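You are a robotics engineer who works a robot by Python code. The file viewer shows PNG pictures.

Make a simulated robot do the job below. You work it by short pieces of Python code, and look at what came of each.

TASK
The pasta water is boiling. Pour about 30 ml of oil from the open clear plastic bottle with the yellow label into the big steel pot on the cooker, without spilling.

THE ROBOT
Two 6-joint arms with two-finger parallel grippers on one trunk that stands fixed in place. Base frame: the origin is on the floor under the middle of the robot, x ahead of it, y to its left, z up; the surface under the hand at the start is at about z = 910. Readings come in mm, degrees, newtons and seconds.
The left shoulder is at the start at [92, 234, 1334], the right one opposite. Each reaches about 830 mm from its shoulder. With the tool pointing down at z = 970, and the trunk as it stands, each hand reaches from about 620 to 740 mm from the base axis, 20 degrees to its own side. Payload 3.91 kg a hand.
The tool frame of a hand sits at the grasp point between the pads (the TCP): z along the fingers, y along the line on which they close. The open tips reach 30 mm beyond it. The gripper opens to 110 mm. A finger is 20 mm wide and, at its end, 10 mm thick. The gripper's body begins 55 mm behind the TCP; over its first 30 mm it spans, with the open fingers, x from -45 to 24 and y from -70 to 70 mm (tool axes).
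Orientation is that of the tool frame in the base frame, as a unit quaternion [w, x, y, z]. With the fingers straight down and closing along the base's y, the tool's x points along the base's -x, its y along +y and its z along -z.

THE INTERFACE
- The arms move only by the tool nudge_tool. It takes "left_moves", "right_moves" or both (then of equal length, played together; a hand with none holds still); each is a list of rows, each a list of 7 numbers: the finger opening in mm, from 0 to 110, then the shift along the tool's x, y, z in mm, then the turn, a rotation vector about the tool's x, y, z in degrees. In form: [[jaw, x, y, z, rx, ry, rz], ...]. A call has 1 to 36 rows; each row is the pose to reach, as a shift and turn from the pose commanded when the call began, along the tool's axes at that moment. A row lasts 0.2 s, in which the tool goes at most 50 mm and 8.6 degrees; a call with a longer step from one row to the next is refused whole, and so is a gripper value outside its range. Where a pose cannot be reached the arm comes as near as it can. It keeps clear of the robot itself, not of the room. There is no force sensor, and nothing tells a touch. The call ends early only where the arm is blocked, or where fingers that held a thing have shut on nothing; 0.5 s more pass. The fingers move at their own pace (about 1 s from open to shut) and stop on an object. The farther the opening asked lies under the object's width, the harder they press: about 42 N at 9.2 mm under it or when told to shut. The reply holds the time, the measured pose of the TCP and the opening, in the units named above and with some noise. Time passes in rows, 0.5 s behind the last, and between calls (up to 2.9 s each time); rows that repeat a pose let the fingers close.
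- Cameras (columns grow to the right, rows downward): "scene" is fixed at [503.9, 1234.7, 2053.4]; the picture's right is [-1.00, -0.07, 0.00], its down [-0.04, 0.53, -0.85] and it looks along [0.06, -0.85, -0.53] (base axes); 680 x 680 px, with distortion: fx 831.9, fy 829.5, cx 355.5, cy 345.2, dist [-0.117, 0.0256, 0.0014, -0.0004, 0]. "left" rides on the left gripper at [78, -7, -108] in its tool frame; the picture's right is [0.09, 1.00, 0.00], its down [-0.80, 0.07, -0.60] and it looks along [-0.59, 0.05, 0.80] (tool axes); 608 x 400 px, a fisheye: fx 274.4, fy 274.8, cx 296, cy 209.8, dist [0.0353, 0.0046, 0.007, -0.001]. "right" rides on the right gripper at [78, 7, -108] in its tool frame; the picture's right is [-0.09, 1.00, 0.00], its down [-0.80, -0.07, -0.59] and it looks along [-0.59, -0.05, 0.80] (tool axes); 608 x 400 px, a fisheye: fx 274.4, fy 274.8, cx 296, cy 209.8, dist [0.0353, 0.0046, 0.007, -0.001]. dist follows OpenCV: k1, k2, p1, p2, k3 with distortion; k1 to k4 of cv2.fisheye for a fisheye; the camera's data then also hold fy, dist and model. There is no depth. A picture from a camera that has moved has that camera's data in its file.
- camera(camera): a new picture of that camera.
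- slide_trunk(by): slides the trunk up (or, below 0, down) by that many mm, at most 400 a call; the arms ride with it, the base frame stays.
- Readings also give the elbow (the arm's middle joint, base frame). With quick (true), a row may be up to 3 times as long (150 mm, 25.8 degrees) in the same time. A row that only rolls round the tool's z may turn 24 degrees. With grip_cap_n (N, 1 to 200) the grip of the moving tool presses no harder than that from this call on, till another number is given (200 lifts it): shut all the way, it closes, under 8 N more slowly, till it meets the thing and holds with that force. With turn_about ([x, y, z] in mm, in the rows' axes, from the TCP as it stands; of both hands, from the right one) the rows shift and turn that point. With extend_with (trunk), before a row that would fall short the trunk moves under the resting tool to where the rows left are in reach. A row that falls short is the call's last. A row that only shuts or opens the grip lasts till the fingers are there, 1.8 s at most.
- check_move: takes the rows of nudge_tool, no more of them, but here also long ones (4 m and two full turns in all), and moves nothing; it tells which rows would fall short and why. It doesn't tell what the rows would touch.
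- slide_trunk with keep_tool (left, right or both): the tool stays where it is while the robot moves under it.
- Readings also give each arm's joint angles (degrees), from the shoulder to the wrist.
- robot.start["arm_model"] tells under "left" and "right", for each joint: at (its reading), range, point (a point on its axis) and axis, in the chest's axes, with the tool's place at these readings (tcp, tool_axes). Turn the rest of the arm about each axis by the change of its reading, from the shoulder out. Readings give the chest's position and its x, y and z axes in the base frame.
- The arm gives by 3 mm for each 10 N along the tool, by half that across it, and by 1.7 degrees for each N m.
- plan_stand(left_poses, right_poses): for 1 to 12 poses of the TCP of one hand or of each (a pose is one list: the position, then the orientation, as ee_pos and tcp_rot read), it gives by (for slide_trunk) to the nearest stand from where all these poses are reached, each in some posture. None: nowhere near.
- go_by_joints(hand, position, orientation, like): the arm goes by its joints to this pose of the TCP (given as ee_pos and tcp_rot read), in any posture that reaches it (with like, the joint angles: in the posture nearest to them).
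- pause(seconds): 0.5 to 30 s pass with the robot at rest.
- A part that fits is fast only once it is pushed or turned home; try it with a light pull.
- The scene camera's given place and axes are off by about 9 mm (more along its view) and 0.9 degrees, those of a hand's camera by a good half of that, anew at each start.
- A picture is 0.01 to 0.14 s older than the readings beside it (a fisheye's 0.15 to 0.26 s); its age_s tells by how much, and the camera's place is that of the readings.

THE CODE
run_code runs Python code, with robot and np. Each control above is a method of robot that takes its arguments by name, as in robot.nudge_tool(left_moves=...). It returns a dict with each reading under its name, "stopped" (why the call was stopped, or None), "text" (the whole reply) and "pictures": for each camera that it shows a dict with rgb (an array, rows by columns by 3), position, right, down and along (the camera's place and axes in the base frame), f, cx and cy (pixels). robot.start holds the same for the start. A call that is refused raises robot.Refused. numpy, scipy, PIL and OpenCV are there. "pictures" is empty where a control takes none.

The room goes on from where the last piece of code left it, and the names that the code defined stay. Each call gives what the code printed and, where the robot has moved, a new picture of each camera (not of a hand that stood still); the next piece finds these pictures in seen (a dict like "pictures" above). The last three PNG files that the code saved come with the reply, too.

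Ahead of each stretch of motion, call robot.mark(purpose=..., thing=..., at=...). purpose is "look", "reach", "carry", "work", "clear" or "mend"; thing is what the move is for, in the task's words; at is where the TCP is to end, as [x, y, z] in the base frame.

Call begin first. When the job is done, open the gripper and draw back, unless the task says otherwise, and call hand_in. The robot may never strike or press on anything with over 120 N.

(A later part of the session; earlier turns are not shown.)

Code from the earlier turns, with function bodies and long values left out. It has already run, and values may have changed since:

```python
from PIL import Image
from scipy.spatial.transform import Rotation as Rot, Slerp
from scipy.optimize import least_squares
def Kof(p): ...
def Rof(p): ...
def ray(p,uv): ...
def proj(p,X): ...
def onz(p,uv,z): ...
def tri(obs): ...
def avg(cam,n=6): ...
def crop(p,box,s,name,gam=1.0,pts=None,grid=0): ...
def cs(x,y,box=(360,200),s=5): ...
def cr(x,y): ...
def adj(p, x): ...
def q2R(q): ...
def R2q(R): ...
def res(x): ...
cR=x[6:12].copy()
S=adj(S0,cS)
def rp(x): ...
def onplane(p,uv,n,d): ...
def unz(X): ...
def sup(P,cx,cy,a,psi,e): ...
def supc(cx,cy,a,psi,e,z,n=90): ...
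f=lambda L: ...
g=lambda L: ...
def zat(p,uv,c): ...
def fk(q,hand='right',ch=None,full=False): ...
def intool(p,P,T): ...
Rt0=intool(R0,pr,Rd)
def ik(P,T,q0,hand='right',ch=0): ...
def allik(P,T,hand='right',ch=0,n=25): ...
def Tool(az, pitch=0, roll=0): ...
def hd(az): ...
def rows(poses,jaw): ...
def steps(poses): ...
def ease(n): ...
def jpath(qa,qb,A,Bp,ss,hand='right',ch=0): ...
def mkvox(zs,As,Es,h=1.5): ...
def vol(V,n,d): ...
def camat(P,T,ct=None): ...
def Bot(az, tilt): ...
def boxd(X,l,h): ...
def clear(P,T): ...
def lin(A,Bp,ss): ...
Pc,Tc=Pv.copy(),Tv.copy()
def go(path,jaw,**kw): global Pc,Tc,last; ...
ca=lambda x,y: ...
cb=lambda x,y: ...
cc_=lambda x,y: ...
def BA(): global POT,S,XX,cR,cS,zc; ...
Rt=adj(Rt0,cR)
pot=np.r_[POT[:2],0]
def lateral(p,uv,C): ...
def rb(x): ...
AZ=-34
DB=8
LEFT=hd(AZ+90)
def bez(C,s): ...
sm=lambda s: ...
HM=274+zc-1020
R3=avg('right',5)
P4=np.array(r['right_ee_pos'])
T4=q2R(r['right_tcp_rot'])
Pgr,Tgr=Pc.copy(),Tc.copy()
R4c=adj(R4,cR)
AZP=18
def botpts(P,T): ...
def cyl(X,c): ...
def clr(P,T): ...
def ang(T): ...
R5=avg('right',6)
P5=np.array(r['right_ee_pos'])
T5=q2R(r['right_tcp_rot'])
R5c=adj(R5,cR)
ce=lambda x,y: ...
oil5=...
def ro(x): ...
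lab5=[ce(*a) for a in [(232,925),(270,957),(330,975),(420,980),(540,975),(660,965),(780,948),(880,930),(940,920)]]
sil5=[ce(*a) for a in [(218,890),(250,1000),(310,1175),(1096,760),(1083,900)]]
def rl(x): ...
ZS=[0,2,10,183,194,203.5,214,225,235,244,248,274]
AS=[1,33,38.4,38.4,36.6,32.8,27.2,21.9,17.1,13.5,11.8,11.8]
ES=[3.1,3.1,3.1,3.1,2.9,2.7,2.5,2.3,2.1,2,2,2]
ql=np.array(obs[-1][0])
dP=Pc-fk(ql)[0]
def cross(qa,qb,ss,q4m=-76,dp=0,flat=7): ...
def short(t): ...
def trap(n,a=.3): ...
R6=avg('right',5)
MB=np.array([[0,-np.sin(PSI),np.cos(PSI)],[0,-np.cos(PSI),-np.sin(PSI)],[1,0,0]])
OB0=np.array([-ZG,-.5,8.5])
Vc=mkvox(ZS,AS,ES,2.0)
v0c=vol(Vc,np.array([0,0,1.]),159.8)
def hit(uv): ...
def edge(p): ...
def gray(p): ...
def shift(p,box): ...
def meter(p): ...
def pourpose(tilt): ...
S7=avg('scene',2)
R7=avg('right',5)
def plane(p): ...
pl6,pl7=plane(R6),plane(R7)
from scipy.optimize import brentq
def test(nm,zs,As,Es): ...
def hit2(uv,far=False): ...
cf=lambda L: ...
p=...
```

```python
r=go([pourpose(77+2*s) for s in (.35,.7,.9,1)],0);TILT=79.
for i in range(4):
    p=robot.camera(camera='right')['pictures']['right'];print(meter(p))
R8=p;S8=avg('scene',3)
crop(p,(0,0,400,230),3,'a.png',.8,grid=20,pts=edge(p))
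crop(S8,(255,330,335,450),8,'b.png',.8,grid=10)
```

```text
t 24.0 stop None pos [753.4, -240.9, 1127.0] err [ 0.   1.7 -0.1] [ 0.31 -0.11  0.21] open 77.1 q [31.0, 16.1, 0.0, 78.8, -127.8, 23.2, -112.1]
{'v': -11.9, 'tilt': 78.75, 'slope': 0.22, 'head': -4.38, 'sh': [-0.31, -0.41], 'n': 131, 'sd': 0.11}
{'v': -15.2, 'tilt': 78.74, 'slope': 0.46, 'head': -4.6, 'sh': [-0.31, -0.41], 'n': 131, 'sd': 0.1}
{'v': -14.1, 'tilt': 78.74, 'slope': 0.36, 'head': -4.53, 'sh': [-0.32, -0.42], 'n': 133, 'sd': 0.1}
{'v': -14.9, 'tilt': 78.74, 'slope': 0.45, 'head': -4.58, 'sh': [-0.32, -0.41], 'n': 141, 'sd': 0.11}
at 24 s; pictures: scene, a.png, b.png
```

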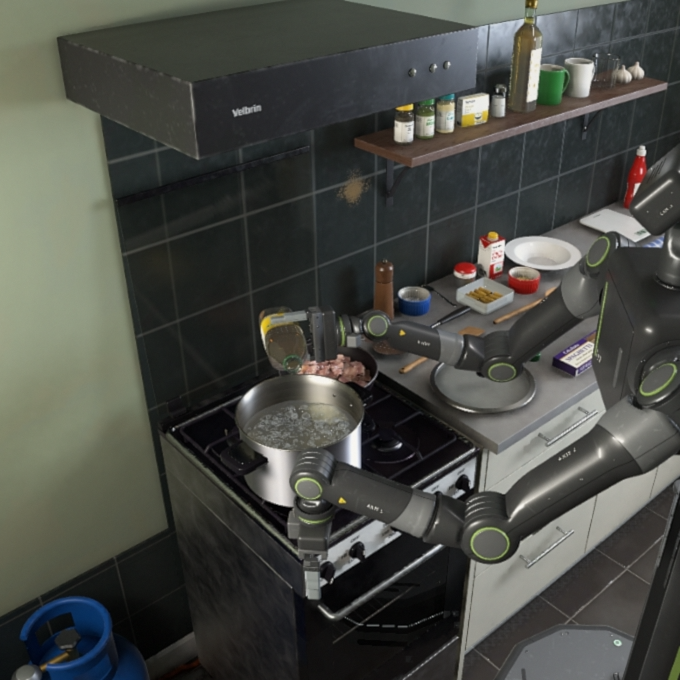

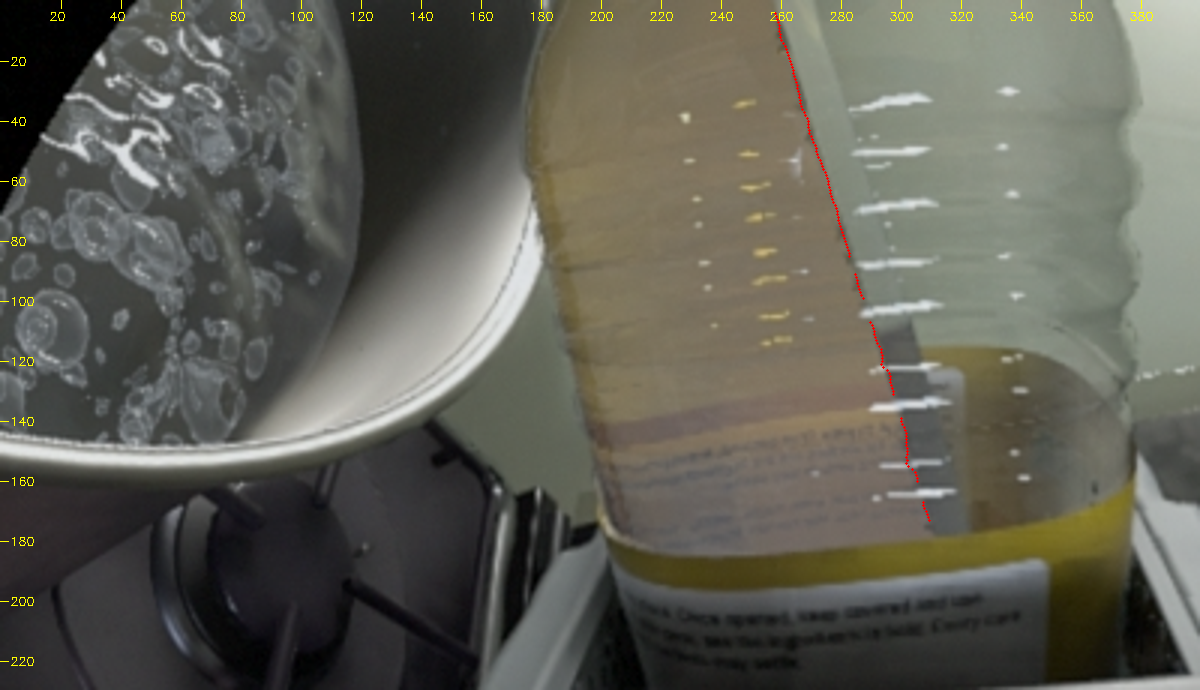

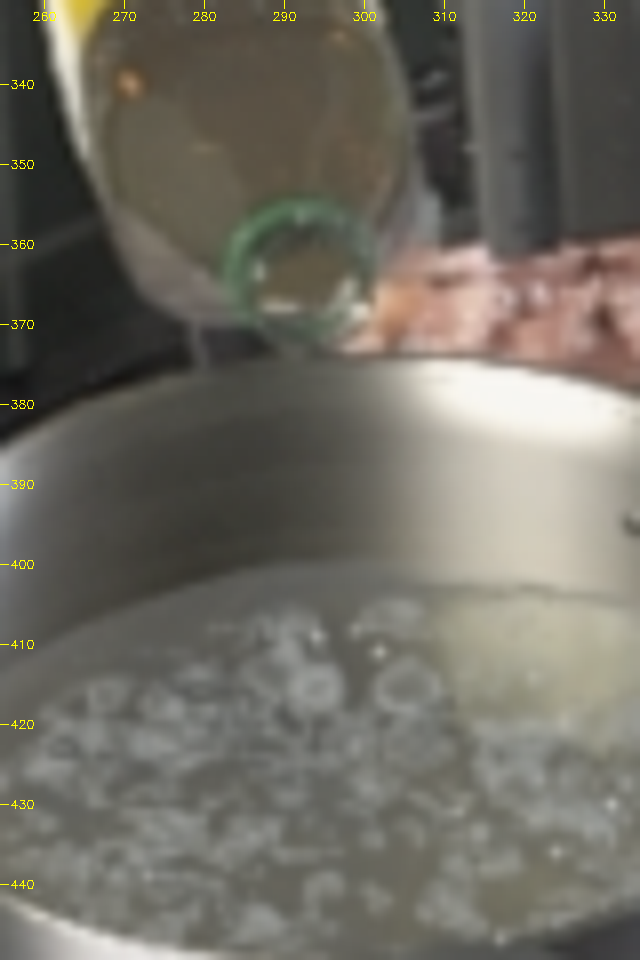

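```python
def gauge(p):
    uv=edge(p);sh=shift(p,(300,182,360,218));X=hit(uv-sh)
    Tm=Rof(p)@np.linalg.inv(Rof(Rt0));n=MB@Tm[2];n/=np.linalg.norm(n);h=X@n-np.radians(.38)*(X[:,2]-150)
    ok=abs(h-np.median(h))<.4
    return vol(Vc,n,h[ok].mean())-v0c,float(np.degrees(np.arccos(n[2]))),int(ok.sum())
base=np.mean([gauge(robot.camera(camera='right')['pictures']['right'])[0] for i in range(3)]);base77=gauge(R7)[0];print(base,base77)
def quiet(path):
    global Pc,Tc
    r=robot.nudge_tool(right_moves=rows(path,0));Pc,Tc=path[-1][0].copy(),path[-1][1].copy();return r
log=[];pics=[];spics=[];tp=None;vp=0;rate=0;hold=0
try:
    for it in range(22):
        step=1.0 if it==0 else .6 if (it==1 and vp<3) else .4 if rate<2 else .2 if rate<4 else 0
        if TILT+step>83.8:break
        if step:
            r=quiet([pourpose(TILT+step*s) for s in ((.6,1) if step>.5 else (1,))]);TILT+=step
        else:r=robot.pause(seconds=.5)
        p=robot.camera(camera='right')['pictures']['right'];v,tl,n=gauge(p);v=base-v;t=r['time']
        rate=(v-vp)/(t-tp if tp else 1.2);tp,vp=t,v;pics.append(p);log.append((t,round(TILT,2),round(tl,2),round(v,1),round(rate,1),n))
        if n<60:break
        left=(30-v)/max(rate,.5)-1.15
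        if left<1.3 or v>27:hold=int(np.clip(round(left/.2),0,6));break
        if left>2.2 and it>=1:spics.append(robot.camera(camera='scene')['pictures']['scene'])
finally:
    r=quiet([pourpose(TILT)]*hold+[pourpose(TILT+(77-TILT)*s) for s in (.45,.8,.95,1)]);TILT=77.
for l in log:print(l)
print('hold',hold,r['time'])
for i in range(5):
    p=robot.camera(camera='right')['pictures']['right'];g_=gauge(p);print(round(base77-g_[0],1),g_)
R9=p
if spics:Image.fromarray(np.hstack([s['rgb'][335:450,265:325] for s in spics[-7:]])).resize((60*4*len(spics[-7:]),115*4),Image.BICUBIC).save('b.png')
crop(pics[-1],(0,0,400,230),3,'a.png',.8,grid=20,pts=edge(pics[-1]))
crop(R9,(0,0,400,230),3,'c.png',.8,grid=20,pts=edge(R9))
```

```text
-14.427641401103832 -15.334961061548483
(25.2, 80.0, 80.03, np.float64(-1.9), np.float64(-1.6), 126)
(26.4, 80.6, 80.56, np.float64(2.4), np.float64(3.6), 124)
(27.3, 80.8, 80.55, np.float64(4.4), np.float64(2.2), 133)
(28.4, 81.0, 80.85, np.float64(6.8), np.float64(2.2), 117)
(29.5, 81.2, 81.16, np.float64(5.6), np.float64(-1.1), 134)
(31.1, 81.6, 81.17, np.float64(4.6), np.float64(-0.6), 120)
(33.0, 82.0, 81.85, np.float64(13.6), np.float64(4.7), 130)
(34.9, 82.0, 81.85, np.float64(15.8), np.float64(1.1), 116)
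(36.7, 82.4, 82.29, np.float64(14.2), np.float64(-0.8), 120)
(38.6, 82.8, 82.64, np.float64(23.0), np.float64(4.6), 112)
hold 2 40.7
16.1 (-31.436652458045273, 77.0958966960042, 134)
19.2 (-34.574821643308724, 77.11616333437169, 141)
19.6 (-34.942816195546584, 77.11616333437169, 141)
19.6 (-34.896814353988475, 77.11616333437169, 142)
19.4 (-34.710494793095904, 77.11616333437169, 140)
at 42 s; pictures: scene, b.png, a.png, c.png
```

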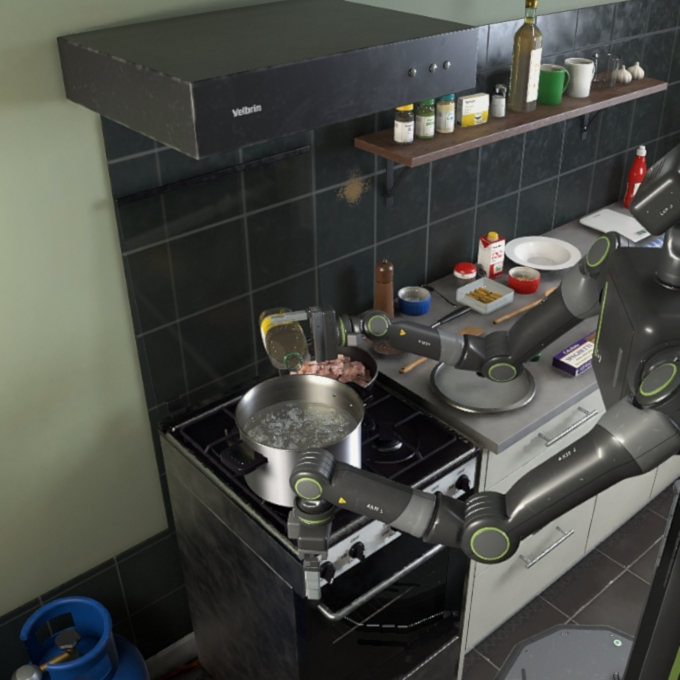

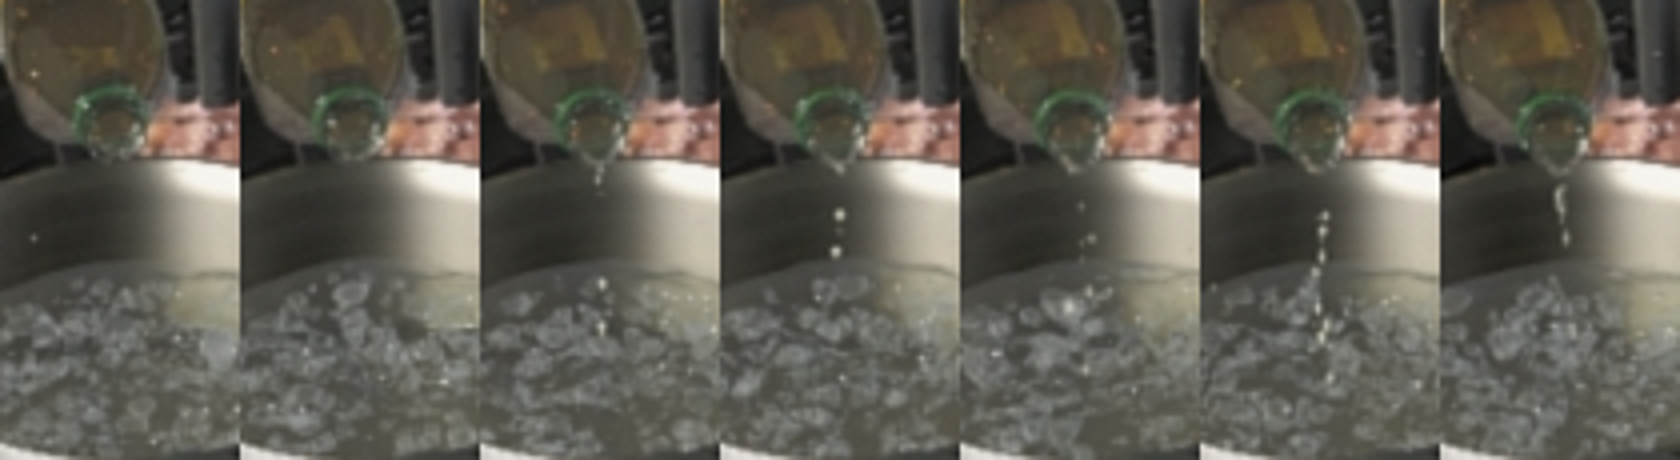

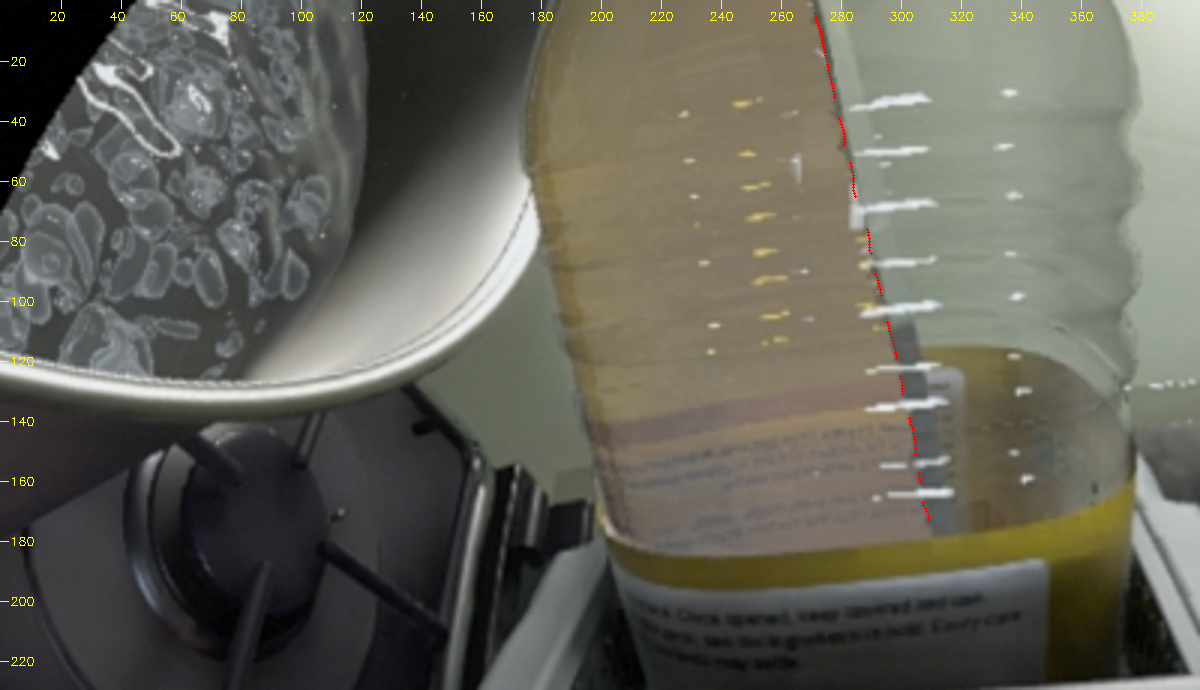

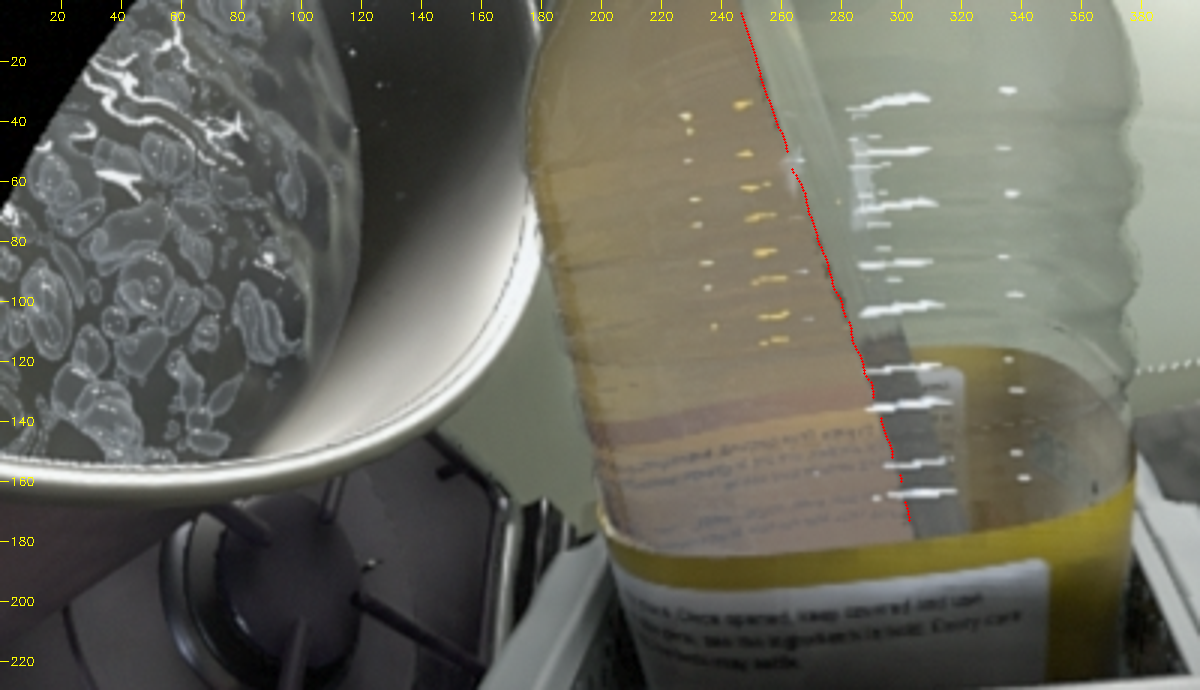

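```python
for l,p in zip(log,pics):print(l[:4],meter(p))
R9=avg('right',5);print(meter(R9),gauge(R9),meter(R7))
# direct row-by-row shift of the oil line between before and after
e7=dict((int(v),u) for u,v in edge(R7));e9=dict((int(v),u) for u,v in edge(R9))
for a in range(0,180,30):
    d=[e9[v]-e7[v] for v in range(a,a+30) if v in e7 and v in e9];print(a,round(np.median(d),2),len(d))
print(shift(R7,(300,182,360,218)),shift(R9,(300,182,360,218)))
tt=[24,24.7,25,25.8,26.1,27.9,28.1,29,29.2,32.5,32.7,36.2,36.4,38.1,38.3,39.65,39.85,40.05,42];th=[78.7,78.7,80.03,80.03,80.55,80.55,80.85,80.85,81.16,81.17,81.85,81.85,82.29,82.29,82.64,82.64,80.2,78.2,77]
def sim(k,t0,ex,tt,th,v=0):
    o=[];T=np.arange(tt[0],tt[-1],.02)
    for a in np.interp(T,tt,th):v+=.02*k*max(0,(a-t0)*2.7-v/17.3)**ex;o.append(v)
    return T,np.array(o)
for t0 in (80.2,80.6,80.9):
  for ex in (1.5,2,3):
    k=brentq(lambda k:sim(k,t0,ex,tt,th)[1][-1]-20,1e-4,10);T,vv=sim(k,t0,ex,tt,th)
    res_=np.array([l[3] for l in log])-np.interp([l[0]+.2 for l in log],T,vv)
    print(t0,ex,round(k,3),res_.round(0),[round(sim(k,t0,ex,[0,.2,.4,.6,.6+H,.8+H,2+H],[80,81.4,82.3,82.64,82.64,80.2,77],20)[1][-1],1) for H in (2.2,2.6,3,3.4)])
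Image.fromarray(np.hstack([p['rgb'][0:190,240:335] for p in (R7,R9)])).resize((190*6,190*6),Image.BICUBIC).save('a.png')
```

```text
(25.2, 80.0, 80.03, np.float64(-1.9)) {'v': -10.6, 'tilt': 80.03, 'slope': 0.07, 'head': -0.88, 'sh': [-0.32, -0.44], 'n': 126, 'sd': 0.09}
(26.4, 80.6, 80.56, np.float64(2.4)) {'v': -17.9, 'tilt': 80.56, 'slope': 0.56, 'head': 0.07, 'sh': [0.16, -0.52], 'n': 124, 'sd': 0.12}
(27.3, 80.8, 80.55, np.float64(4.4)) {'v': -17.3, 'tilt': 80.55, 'slope': 0.11, 'head': 0.09, 'sh': [0.17, -0.52], 'n': 133, 'sd': 0.08}
(28.4, 81.0, 80.85, np.float64(6.8)) {'v': -16.4, 'tilt': 80.85, 'slope': -0.31, 'head': 0.94, 'sh': [0.16, -0.52], 'n': 134, 'sd': 0.1}
(29.5, 81.2, 81.16, np.float64(5.6)) {'v': -20.1, 'tilt': 81.16, 'slope': 0.4, 'head': 1.55, 'sh': [0.13, -0.53], 'n': 134, 'sd': 0.09}
(31.1, 81.6, 81.17, np.float64(4.6)) {'v': -19.3, 'tilt': 81.17, 'slope': 0.42, 'head': 1.61, 'sh': [0.13, -0.54], 'n': 120, 'sd': 0.09}
(33.0, 82.0, 81.85, np.float64(13.6)) {'v': -26.8, 'tilt': 81.85, 'slope': 0.17, 'head': 3.0, 'sh': [0.13, -0.6], 'n': 131, 'sd': 0.14}
(34.9, 82.0, 81.85, np.float64(15.8)) {'v': -31.1, 'tilt': 81.85, 'slope': 0.54, 'head': 2.73, 'sh': [0.14, -0.59], 'n': 116, 'sd': 0.14}
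(36.7, 82.4, 82.29, np.float64(14.2)) {'v': -28.2, 'tilt': 82.29, 'slope': 0.3, 'head': 4.1, 'sh': [0.17, -0.57], 'n': 120, 'sd': 0.11}
(38.6, 82.8, 82.64, np.float64(23.0)) {'v': -36.7, 'tilt': 82.64, 'slope': 0.25, 'head': 4.52, 'sh': [0.13, -0.55], 'n': 112, 'sd': 0.13}
{'v': -37.7, 'tilt': 77.12, 'slope': 0.88, 'head': -10.35, 'sh': [-0.14, -0.32], 'n': 150, 'sd': 0.13} (-34.53138738663711, 77.11616333437169, 142) {'v': -15.4, 'tilt': 76.95, 'slope': 0.38, 'head': -9.32, 'sh': [-0.18, -0.36], 'n': 138, 'sd': 0.13}
0 -3.2 26
30 -3.3 25
60 -3.91 30
90 -3.63 23
120 -3.45 17
150 -5.83 12
[-0.181 -0.358] [-0.144 -0.318]
80.2 1.5 0.227 [-2.  2.  4.  6.  4.  2.  8.  7.  2.  6.] [np.float64(26.9), np.float64(27.9), np.float64(28.9), np.float64(29.9)]
80.2 2 0.11 [-2.  2.  4.  6.  5.  2.  9.  8.  3.  6.] [np.float64(27.5), np.float64(28.6), np.float64(29.6), np.float64(30.7)]
80.2 3 0.024 [-2.  2.  4.  7.  5.  4. 11. 10.  4.  7.] [np.float64(28.2), np.float64(29.3), np.float64(30.4), np.float64(31.5)]
80.6 1.5 0.364 [-2.  2.  4.  7.  5.  3. 10.  8.  3.  6.] [np.float64(27.6), np.float64(28.7), np.float64(29.8), np.float64(30.9)]
80.6 2 0.195 [-2.  2.  4.  7.  5.  4. 11.  9.  4.  6.] [np.float64(28.1), np.float64(29.3), np.float64(30.4), np.float64(31.4)]
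80.6 3 0.051 [-2.  2.  4.  7.  5.  4. 12. 11.  5.  7.] [np.float64(28.5), np.float64(29.7), np.float64(30.8), np.float64(31.8)]
80.9 1.5 0.558 [-2.  2.  4.  7.  5.  4. 11. 10.  4.  6.] [np.float64(28.2), np.float64(29.4), np.float64(30.5), np.float64(31.6)]
80.9 2 0.326 [-2.  2.  4.  7.  6.  4. 12. 11.  5.  7.] [np.float64(28.5), np.float64(29.7), np.float64(30.8), np.float64(31.9)]
80.9 3 0.102 [-2.  2.  4.  7.  6.  5. 13. 12.  7.  7.] [np.float64(28.6), np.float64(29.7), np.float64(30.8), np.float64(31.8)]
at 42 s; pictures: a.png
```

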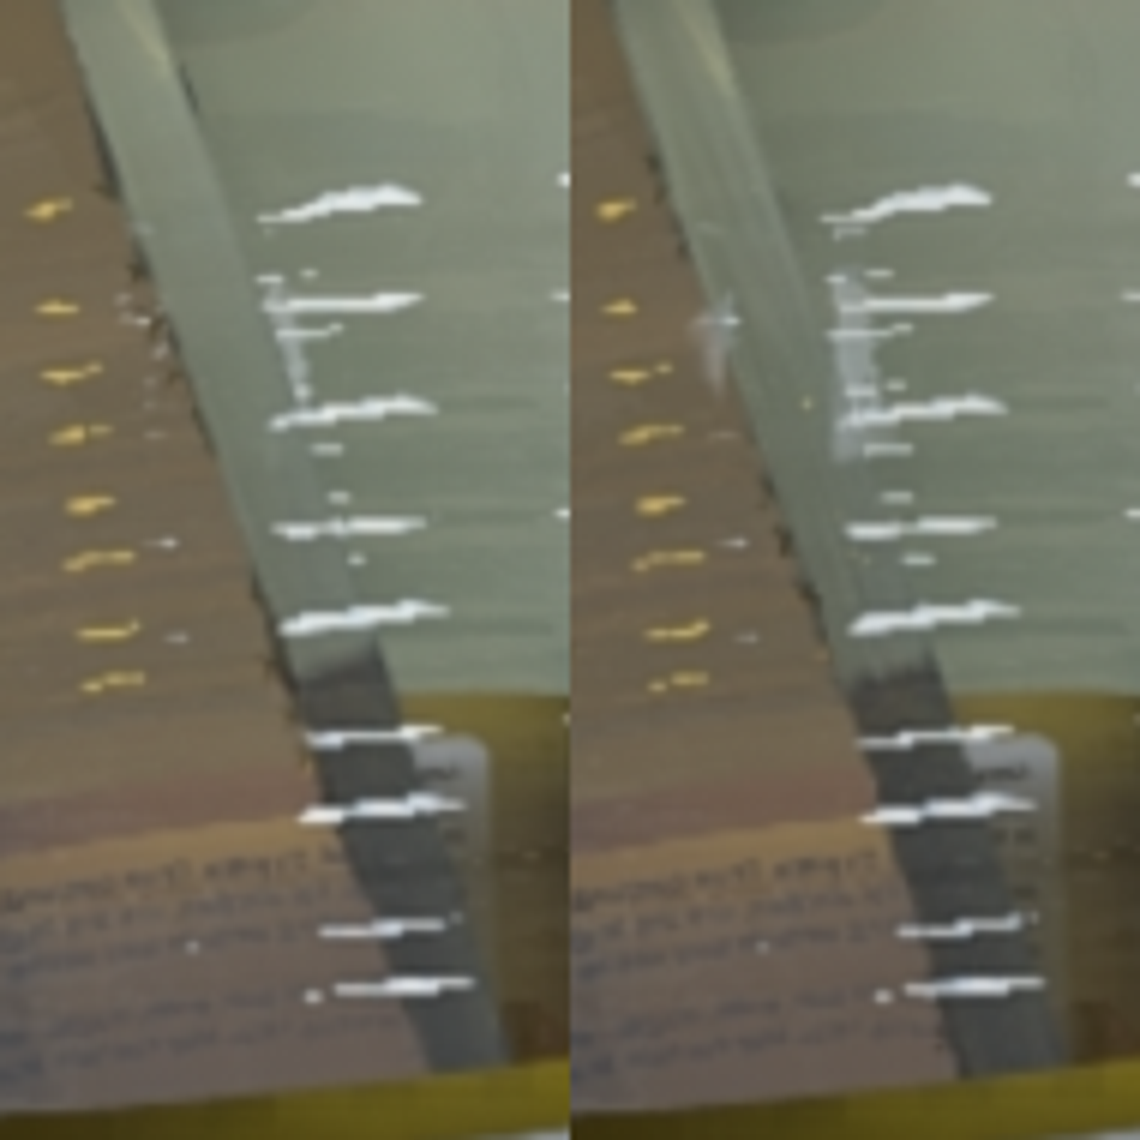

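```python
seq=[77.6,78.8,80.2,81.5,82.4,82.8]+[82.8]*17+[80.2,78.2,77.3,77]
robot.mark(purpose='work',thing='pour the rest of the 30 ml of oil into the big steel pot',at=pourpose(77)[0].tolist())
r=go([pourpose(t) for t in seq],0)
for i in range(5):
    p=robot.camera(camera='right')['pictures']['right'];g_=gauge(p);print(round(base77-g_[0],1),g_,meter(p))
R10=avg('right',4);e10=dict((int(v),u) for u,v in edge(R10))
for a in range(0,180,30):
    d=[e10[v]-e7[v] for v in range(a,a+30) if v in e7 and v in e10];print(a,round(np.median(d),2),len(d))
Image.fromarray(np.hstack([p['rgb'][0:190,235:330] for p in (R7,R9,R10)])).resize((285*5,190*5),Image.BICUBIC).save('a.png')
S10=avg('scene',2);crop(S10,(225,290,375,460),6,'b.png',.7,grid=10)
```

```text
t 47.1 stop None pos [753.0, -242.6, 1127.0] err [-0.  -1.1 -0.5] [0.09 0.11 0.09] open 77.1 q [30.9, 16.2, 0.0, 79.0, -127.0, 23.2, -110.9]
27.1 (-42.42860655257459, 77.11007662897207, 148) {'v': -44.9, 'tilt': 77.11, 'slope': 0.84, 'head': -10.84, 'sh': [-0.07, -0.28], 'n': 149, 'sd': 0.11}
31.6 (-46.90734992672947, 77.12709228197517, 155) {'v': -50.0, 'tilt': 77.13, 'slope': 0.93, 'head': -11.12, 'sh': [-0.1, -0.3], 'n': 160, 'sd': 0.1}
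30.3 (-45.639197826262034, 77.12709228197517, 139) {'v': -48.1, 'tilt': 77.13, 'slope': 0.82, 'head': -11.0, 'sh': [-0.09, -0.3], 'n': 140, 'sd': 0.08}
30.2 (-45.55463964942362, 77.12709228197517, 144) {'v': -48.3, 'tilt': 77.13, 'slope': 0.83, 'head': -11.01, 'sh': [-0.09, -0.3], 'n': 148, 'sd': 0.1}
30.4 (-45.76778447986442, 77.12709228197517, 154) {'v': -47.9, 'tilt': 77.13, 'slope': 0.77, 'head': -10.98, 'sh': [-0.09, -0.3], 'n': 156, 'sd': 0.1}
0 -5.8 26
30 -6.2 26
60 -6.91 30
90 -6.3 23
120 -5.88 17
150 -7.03 12
at 48 s; pictures: scene, a.png, b.png
```

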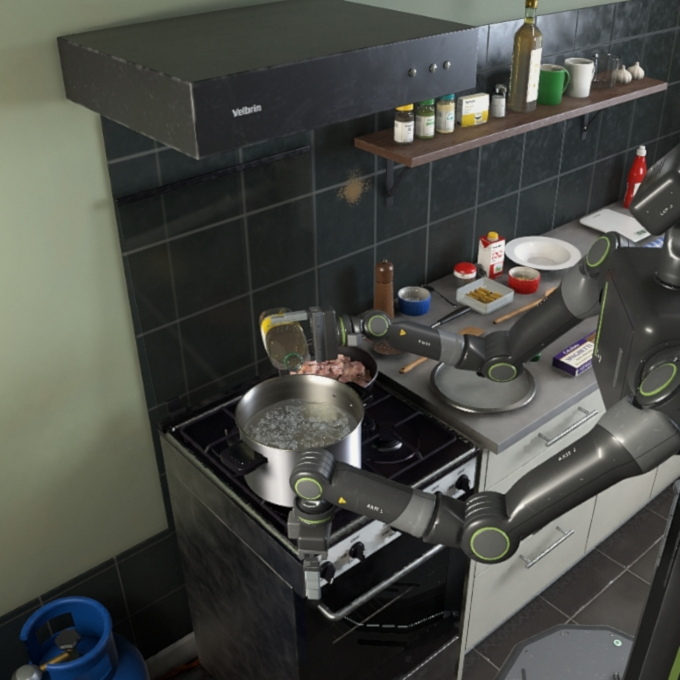

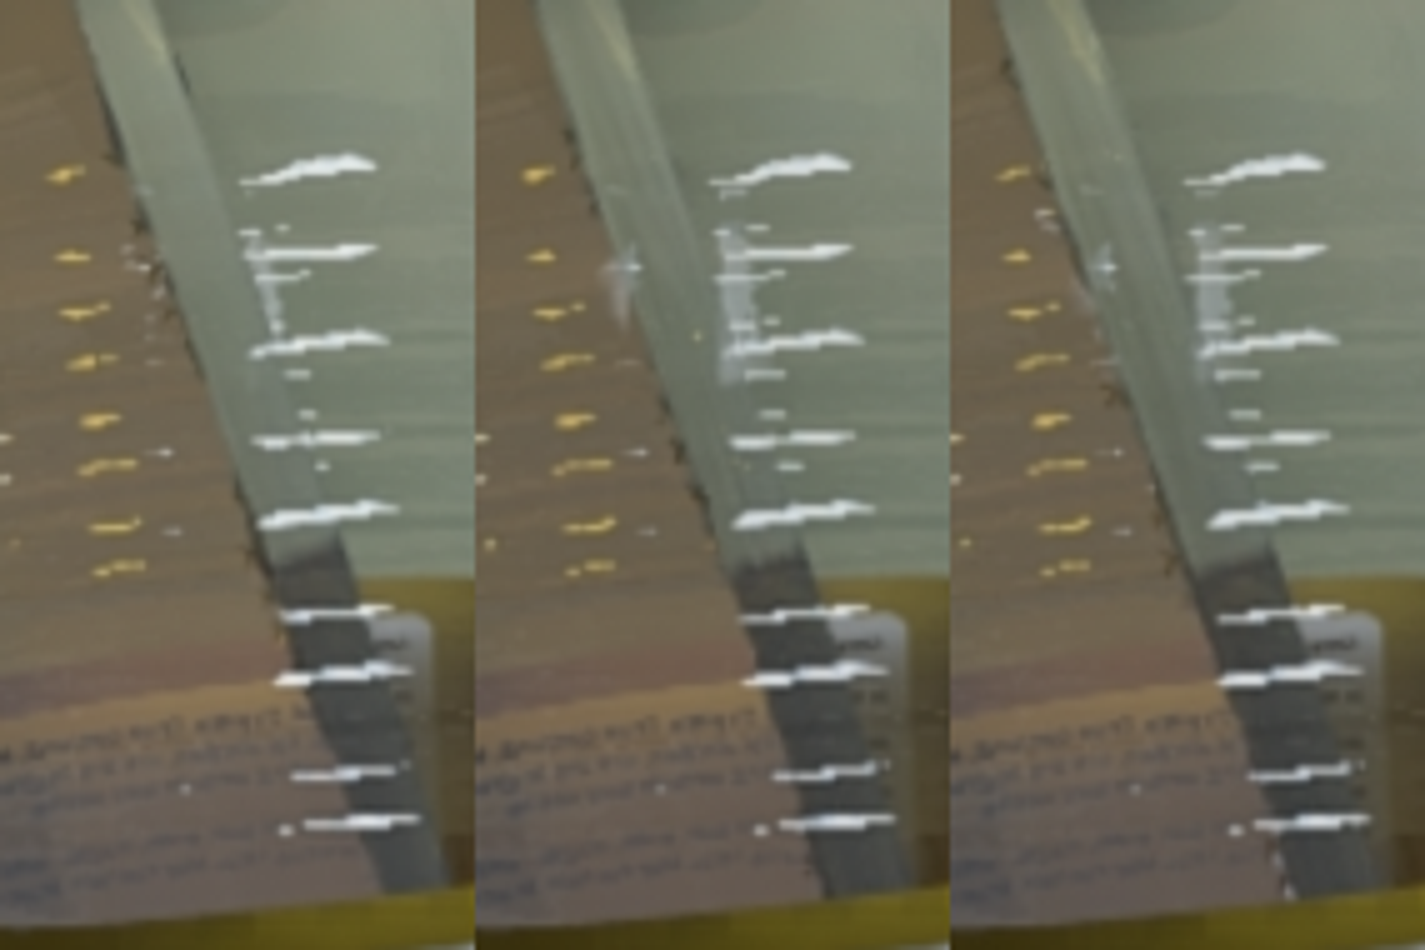

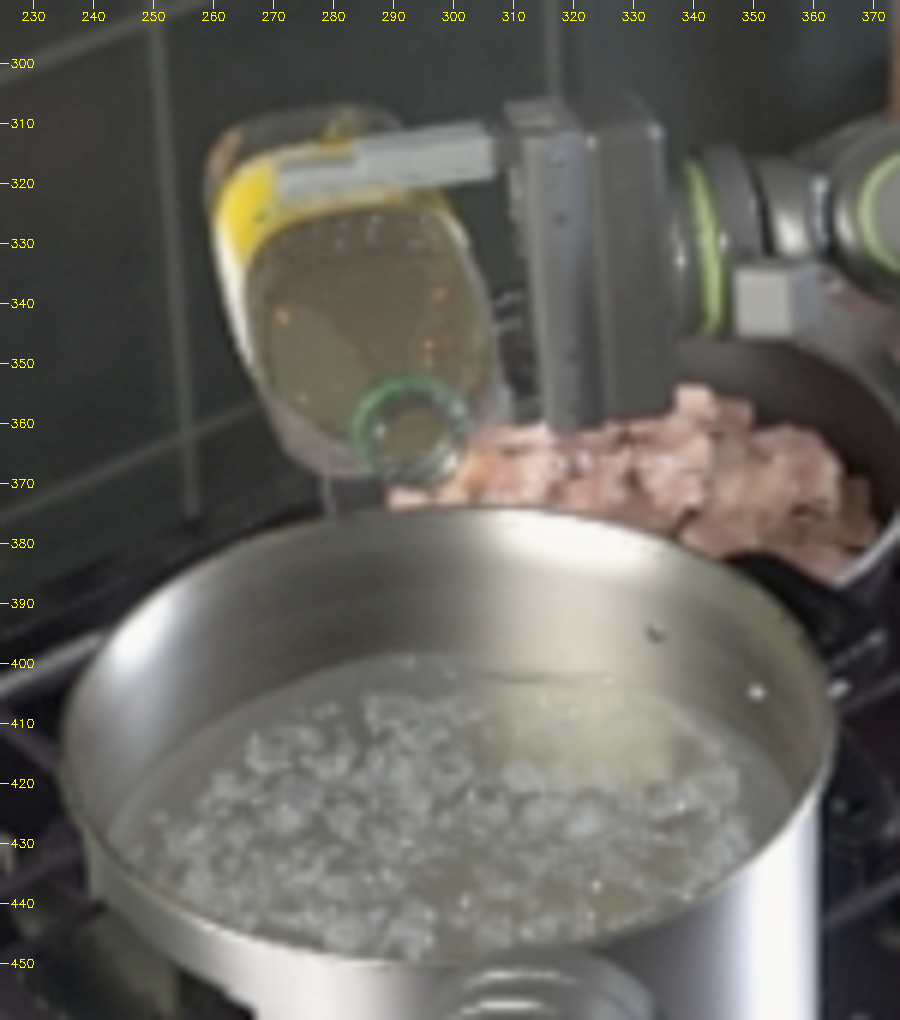

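```python
qn=np.array(r['right_joint angles']);qn,e=ik(Pc-dP,Tc,qn)
Pset=Pgr-6*hd(AZ)+[0,0,-.3]
def back(n,dp):
    a,Q=cross(qn,ql,np.linspace(0,1,121),dp=dp,q4m=-74);a[0]=(Pc,Tc);Pe,Te=a[-1]
    sl=Slerp([0,1],Rot.from_matrix([Te,Tgr]))
    a+=[(bez([Pe,Pset-24*hd(AZ)+12*LEFT+[0,0,88],Pset-6*hd(AZ)+[0,0,45],Pset],s),sl(sm(s/.7)).as_matrix()) for s in np.linspace(0,1,51)[1:]]
    Ps=np.array([p for p,t in a]);Rs=Rot.from_matrix([t for p,t in a])
    L=np.r_[0,np.cumsum(np.hypot(np.linalg.norm(np.diff(Ps,axis=0),axis=1),150*(Rs[1:]*Rs[:-1].inv()).magnitude()))];L/=L[-1]
    t=np.linspace(0,1,2001);v=sm(t/.25)*sm((1-t)/.55)+.05;s=np.cumsum(v);s=(s-s[0])/(s[-1]-s[0]);ss=np.interp(np.arange(1,n+1)/n,t,s)
    sl=Slerp(L,Rs);return [(np.array([np.interp(s,L,Ps[:,i]) for i in range(3)]),sl(s).as_matrix()) for s in ss]
for n in (30,31,32):
    print(n,steps(back(n,.7)).max(0),[(dp,short(robot.check_move(right_moves=rows(back(n,dp),0))['text'])[:9]) for dp in (0,.3,.6,.9,1.2,1.5)])
for P,T in back(31,.7)[::2]:print(P.round(0),ang(T),clr(P,T))
```

```text
30 [27.278  6.31 ] [(0, ' row 10 ('), (0.3, 'ok'), (0.6, 'ok'), (0.9, 'ok'), (1.2, 'ok'), (1.5, ' row 10 (')]
31 [26.401  6.113] [(0, ' row 11 ('), (0.3, 'ok'), (0.6, 'ok'), (0.9, 'ok'), (1.2, 'ok'), (1.5, ' row 10 (')]
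32 [25.574  5.917] [(0, ' row 11 ('), (0.3, 'ok'), (0.6, 'ok'), (0.9, 'ok'), (1.2, 'ok'), (1.5, ' row 11 (')]
[ 753. -242. 1129.] [18.1 -0.4 76.7] {'pot': 28, 'pan': 88, 'wall': 136, 'mill': 370, 'low': 1057, 'shelf': 348}
[ 749. -248. 1136.] [18.6 -2.9 74.6] {'pot': 34, 'pan': 90, 'wall': 134, 'mill': 360, 'low': 1058, 'shelf': 340}
[ 742. -266. 1153.] [18.5 -9.1 69.6] {'pot': 52, 'pan': 95, 'wall': 127, 'mill': 337, 'low': 1063, 'shelf': 320}
[ 733. -307. 1169.] [ 13.7 -14.9  60.7] {'pot': 86, 'pan': 99, 'wall': 107, 'mill': 296, 'low': 1068, 'shelf': 292}
[ 725. -359. 1170.] [  5.7 -15.5  49.4] {'pot': 124, 'pan': 98, 'wall': 82, 'mill': 249, 'low': 1067, 'shelf': 266}
[ 714. -410. 1171.] [ -2.4 -16.   38. ] {'pot': 166, 'pan': 94, 'wall': 63, 'mill': 206, 'low': 1063, 'shelf': 234}
[ 697. -460. 1175.] [-10.5 -16.6  26.5] {'pot': 207, 'pan': 93, 'wall': 48, 'mill': 167, 'low': 1062, 'shelf': 208}
[ 680. -509. 1171.] [-18.7 -14.2  15.6] {'pot': 246, 'pan': 89, 'wall': 37, 'mill': 129, 'low': 1054, 'shelf': 167}
[ 662. -553. 1154.] [-25.6  -7.6   6.6] {'pot': 278, 'pan': 84, 'wall': 36, 'mill': 91, 'low': 1038, 'shelf': 137}
[ 644. -587. 1133.] [-30.3  -0.2  -0. ] {'pot': 301, 'pan': 83, 'wall': 40, 'mill': 64, 'low': 1021, 'shelf': 105}
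[ 632. -613. 1100.] [-32.2  -0.1  -0. ] {'pot': 326, 'pan': 95, 'wall': 30, 'mill': 33, 'low': 988, 'shelf': 113}
[ 632. -628. 1069.] [-33.9  -0.   -0. ] {'pot': 338, 'pan': 84, 'wall': 20, 'mill': 21, 'low': 957, 'shelf': 137}
[ 634. -635. 1046.] [-34.  -0.   0.] {'pot': 344, 'pan': 74, 'wall': 13, 'mill': 16, 'low': 934, 'shelf': 159}
[ 636. -638. 1031.] [-34.  -0.   0.] {'pot': 346, 'pan': 70, 'wall': 10, 'mill': 15, 'low': 919, 'shelf': 173}
[ 637. -639. 1023.] [-34.  -0.   0.] {'pot': 346, 'pan': 69, 'wall': 9, 'mill': 15, 'low': 911, 'shelf': 181}
[ 637. -639. 1020.] [-34.  -0.   0.] {'pot': 347, 'pan': 69, 'wall': 8, 'mill': 15, 'low': 908, 'shelf': 184}
at 48 s; pictures: scene
```

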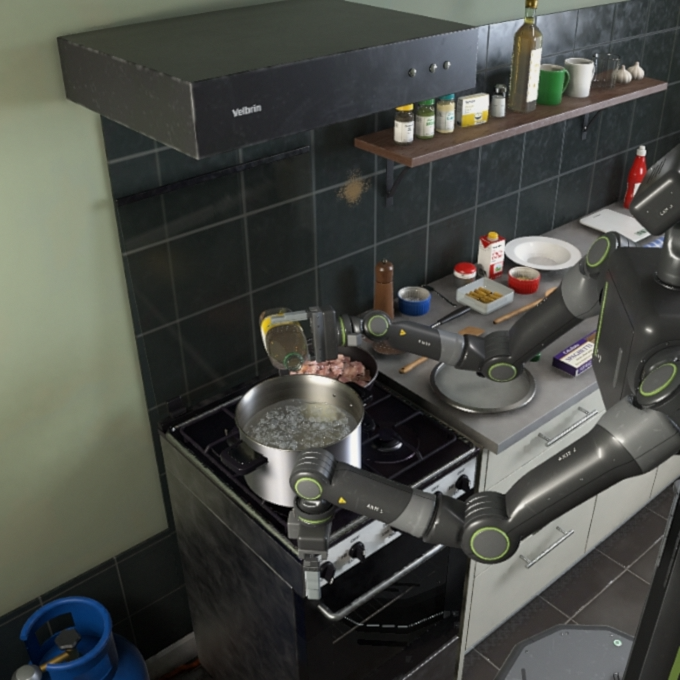

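```python
robot.mark(purpose='carry',thing='the oil bottle back to its place on the counter',at=Pset.tolist())
r=go(back(31,.7),0)
S11=avg('scene',3);R11=avg('right',5);P11=np.array(r['right_ee_pos']);T11=q2R(r['right_tcp_rot'])
crop(R11,(160,0,420,250),5,'a.png',.7,grid=10)
crop(S11,(315,225,450,345),7,'b.png',.7,grid=10)
print(shift(R11,(300,182,360,218)),shift(R5,(300,182,360,218)))
```

```text
t 54.5 stop None pos [635.7, -638.6, 1021.5] err [-1.8  0.4  1.8] [ 0.05  0.15 -0.21] open 76.9 q [17.5, 38.5, 0.0, 59.3, -73.2, -21.0, -68.2]
[-0.021 -3.24 ] [ 2.294 -1.586]
at 54 s; pictures: scene, right, a.png, b.png
```

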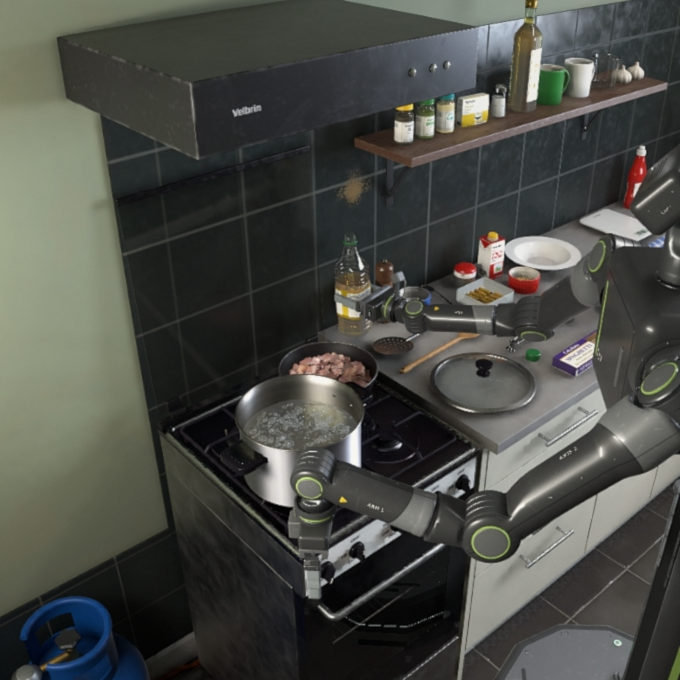

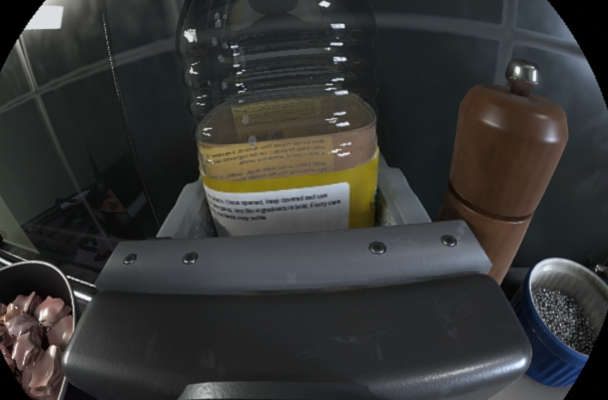

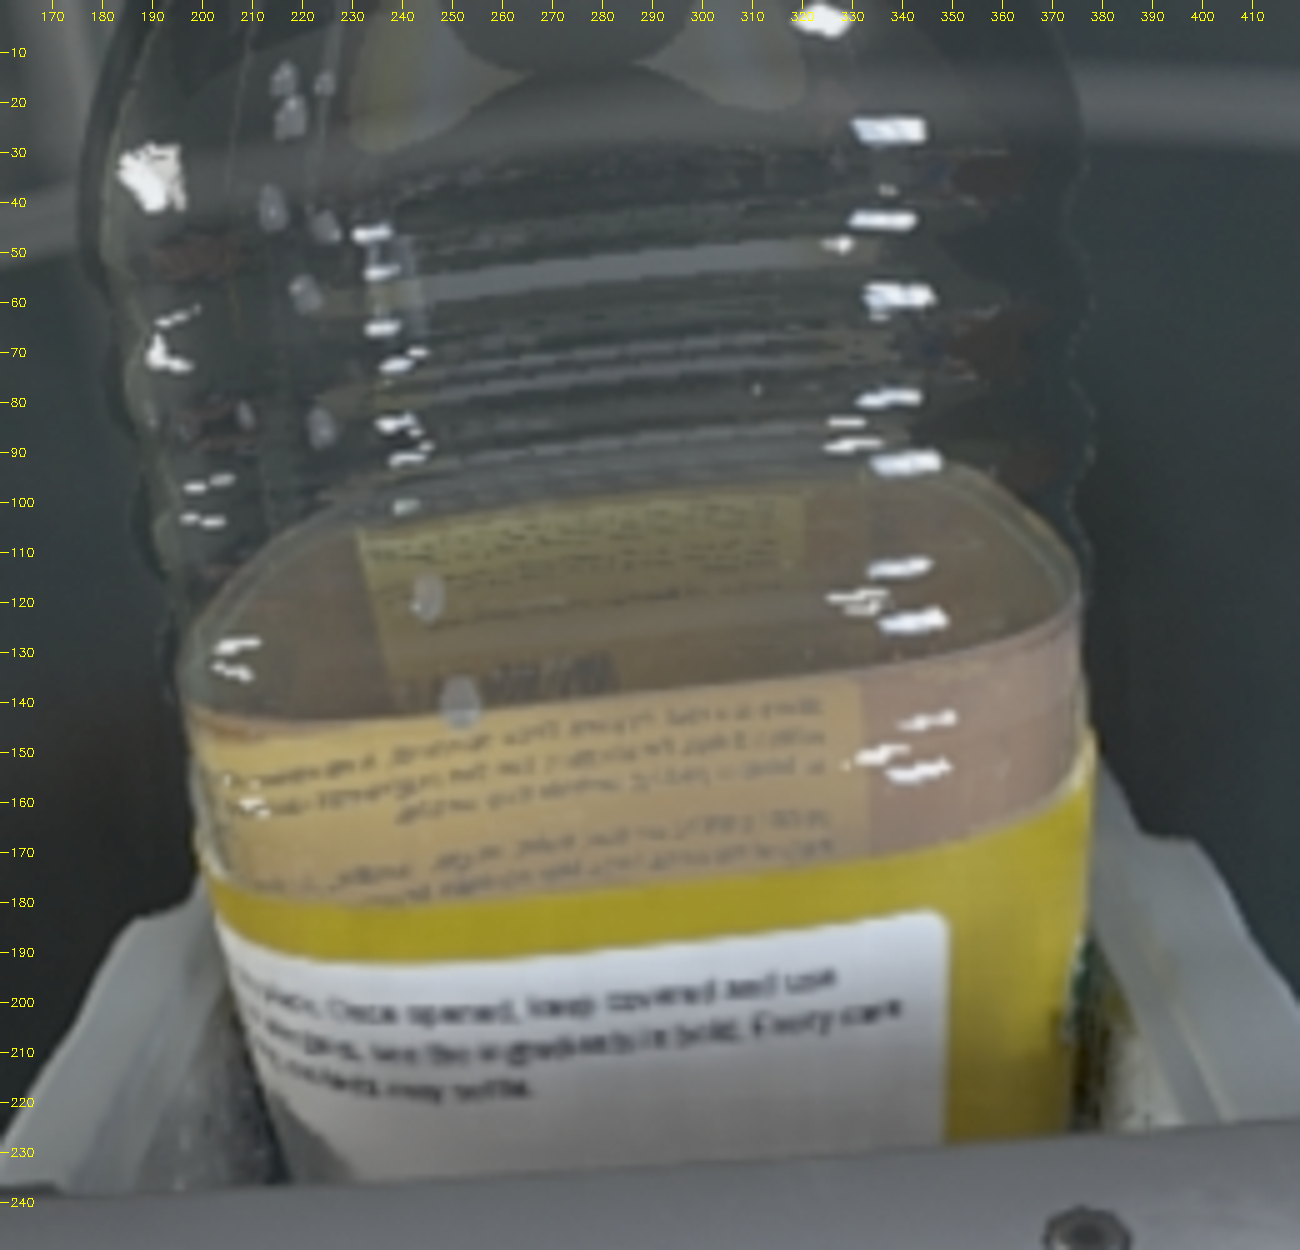

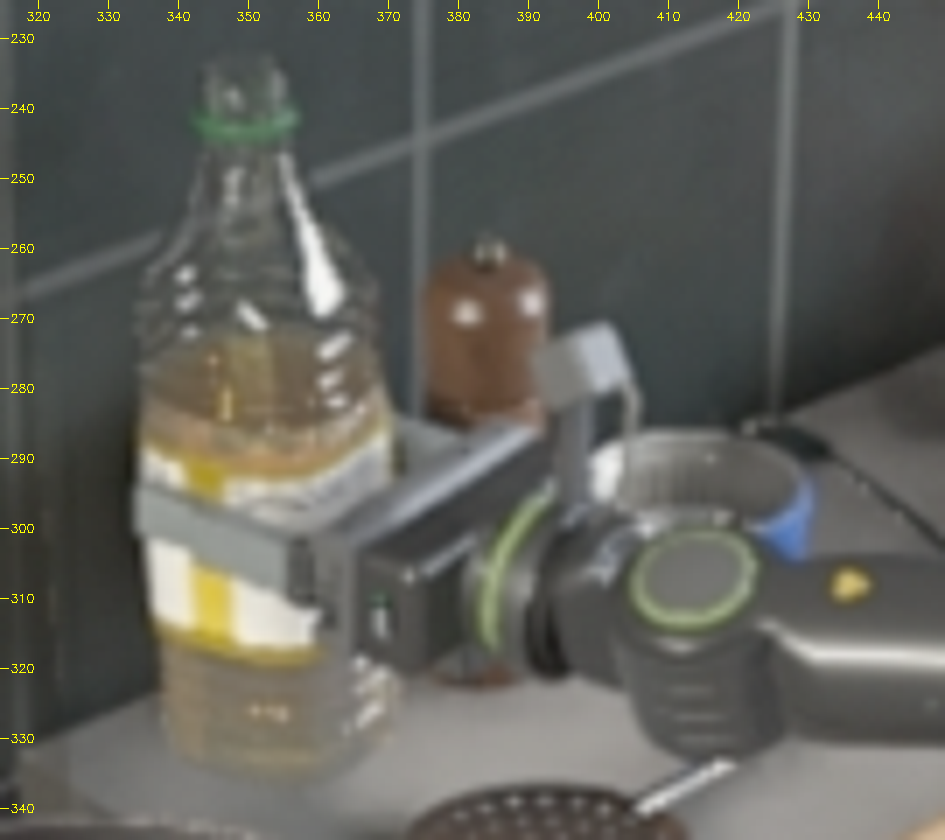

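```python
R11c=adj(R11,cR)
oil11=[ce(*a) for a in [(183,700),(220,716),(280,722),(400,717),(520,708),(650,695),(800,677),(920,661),(1000,643),(1055,618),(1080,585),(1052,535),(1005,490),(950,467),(800,462),(650,472),(520,486),(400,503),(320,528),(250,570),(195,630)]]
lab11=[ce(*a) for a in [(222,915),(270,947),(330,960),(420,964),(540,958),(660,948),(780,933),(860,921),(925,910)]]
sil11=[ce(*a) for a in [(200,870),(232,1000),(287,1178),(1098,760),(1090,900)]]
def fitlev(c,oil,lab,sil,P,T):
    C0=P+T@[0,0,8.5]
    s=least_squares(lambda x:sup(onz(c,oil,x[3]),x[0],x[1],38.47,x[2],3.2),[C0[0],C0[1],-28,P[2]+42])
    def rl(x):
        C=supc(x[0],x[1],39.7,x[2],3.03,x[3],360)
        return np.r_[sup(onz(c,lab,x[3]),x[0],x[1],39.7,x[2],3.03),[lateral(c,u,C).min() for u in sil[:3]],[lateral(c,u,C).max() for u in sil[3:]]]
    s2=least_squares(rl,[C0[0],C0[1],-28,P[2]+20])
    print('oil',s.x,T.T@(s.x[[0,1,3]]-P),s.fun.std(),'label',T.T@(s2.x[[0,1,3]]-P),s2.fun.std())
fitlev(R5c,oil5,lab5,sil5,P5,T5);fitlev(R4c,oil5,lab5,sil5,P4,T4);fitlev(R11c,oil11,lab11,sil11,P11,T11)
print('ring',T11.T@(onplane(S,cs(246,120,(315,225),7),T11[:,1],T11[:,1]@P11-1)-P11))
```

```text
oil [ 654.357 -586.111  -26.469 1182.011] [47.35  -0.581  8.22 ] 0.9415605024636925 label [19.586 -0.425  8.502] 0.14676321982606091
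oil [ 650.397 -647.298  -30.067 1067.591] [47.02  -2.951  9.802] 0.8933224492936759 label [19.388 -2.827  9.654] 0.14606546664289136
oil [ 649.634 -645.482  -32.557 1057.864] [36.332 -1.94  15.496] 1.711218629602336 label [21.956 -1.848  7.342] 0.2464472380933663
ring [141.387  -1.     15.87 ]
at 54 s; pictures: none, as the robot has not moved
```

```python
Pend=Pset-150*hd(AZ)+4*LEFT+[0,0,70]
robot.mark(purpose='clear',thing='the oil bottle',at=Pend.tolist())
r=go([(Pc,Tc)],95)
S12=avg('scene',4);R12=avg('right',5);P12=np.array(r['right_ee_pos']);T12=q2R(r['right_tcp_rot'])
crop(R12,(160,0,420,250),5,'a.png',.7,grid=10)
crop(R3,(160,0,420,250),5,'c.png',.7,grid=10)
crop(S12,(315,225,450,345),7,'b.png',.7,grid=10)
```

```text
t 55.5 stop None pos [638.1, -638.2, 1021.6] err [0.6 0.8 1.9] [ 0.03  0.02 -0.08] open 95.0 q [17.9, 38.4, 0.0, 58.8, -73.7, -20.8, -67.6]
at 56 s; pictures: scene, right, a.png, c.png, b.png
```

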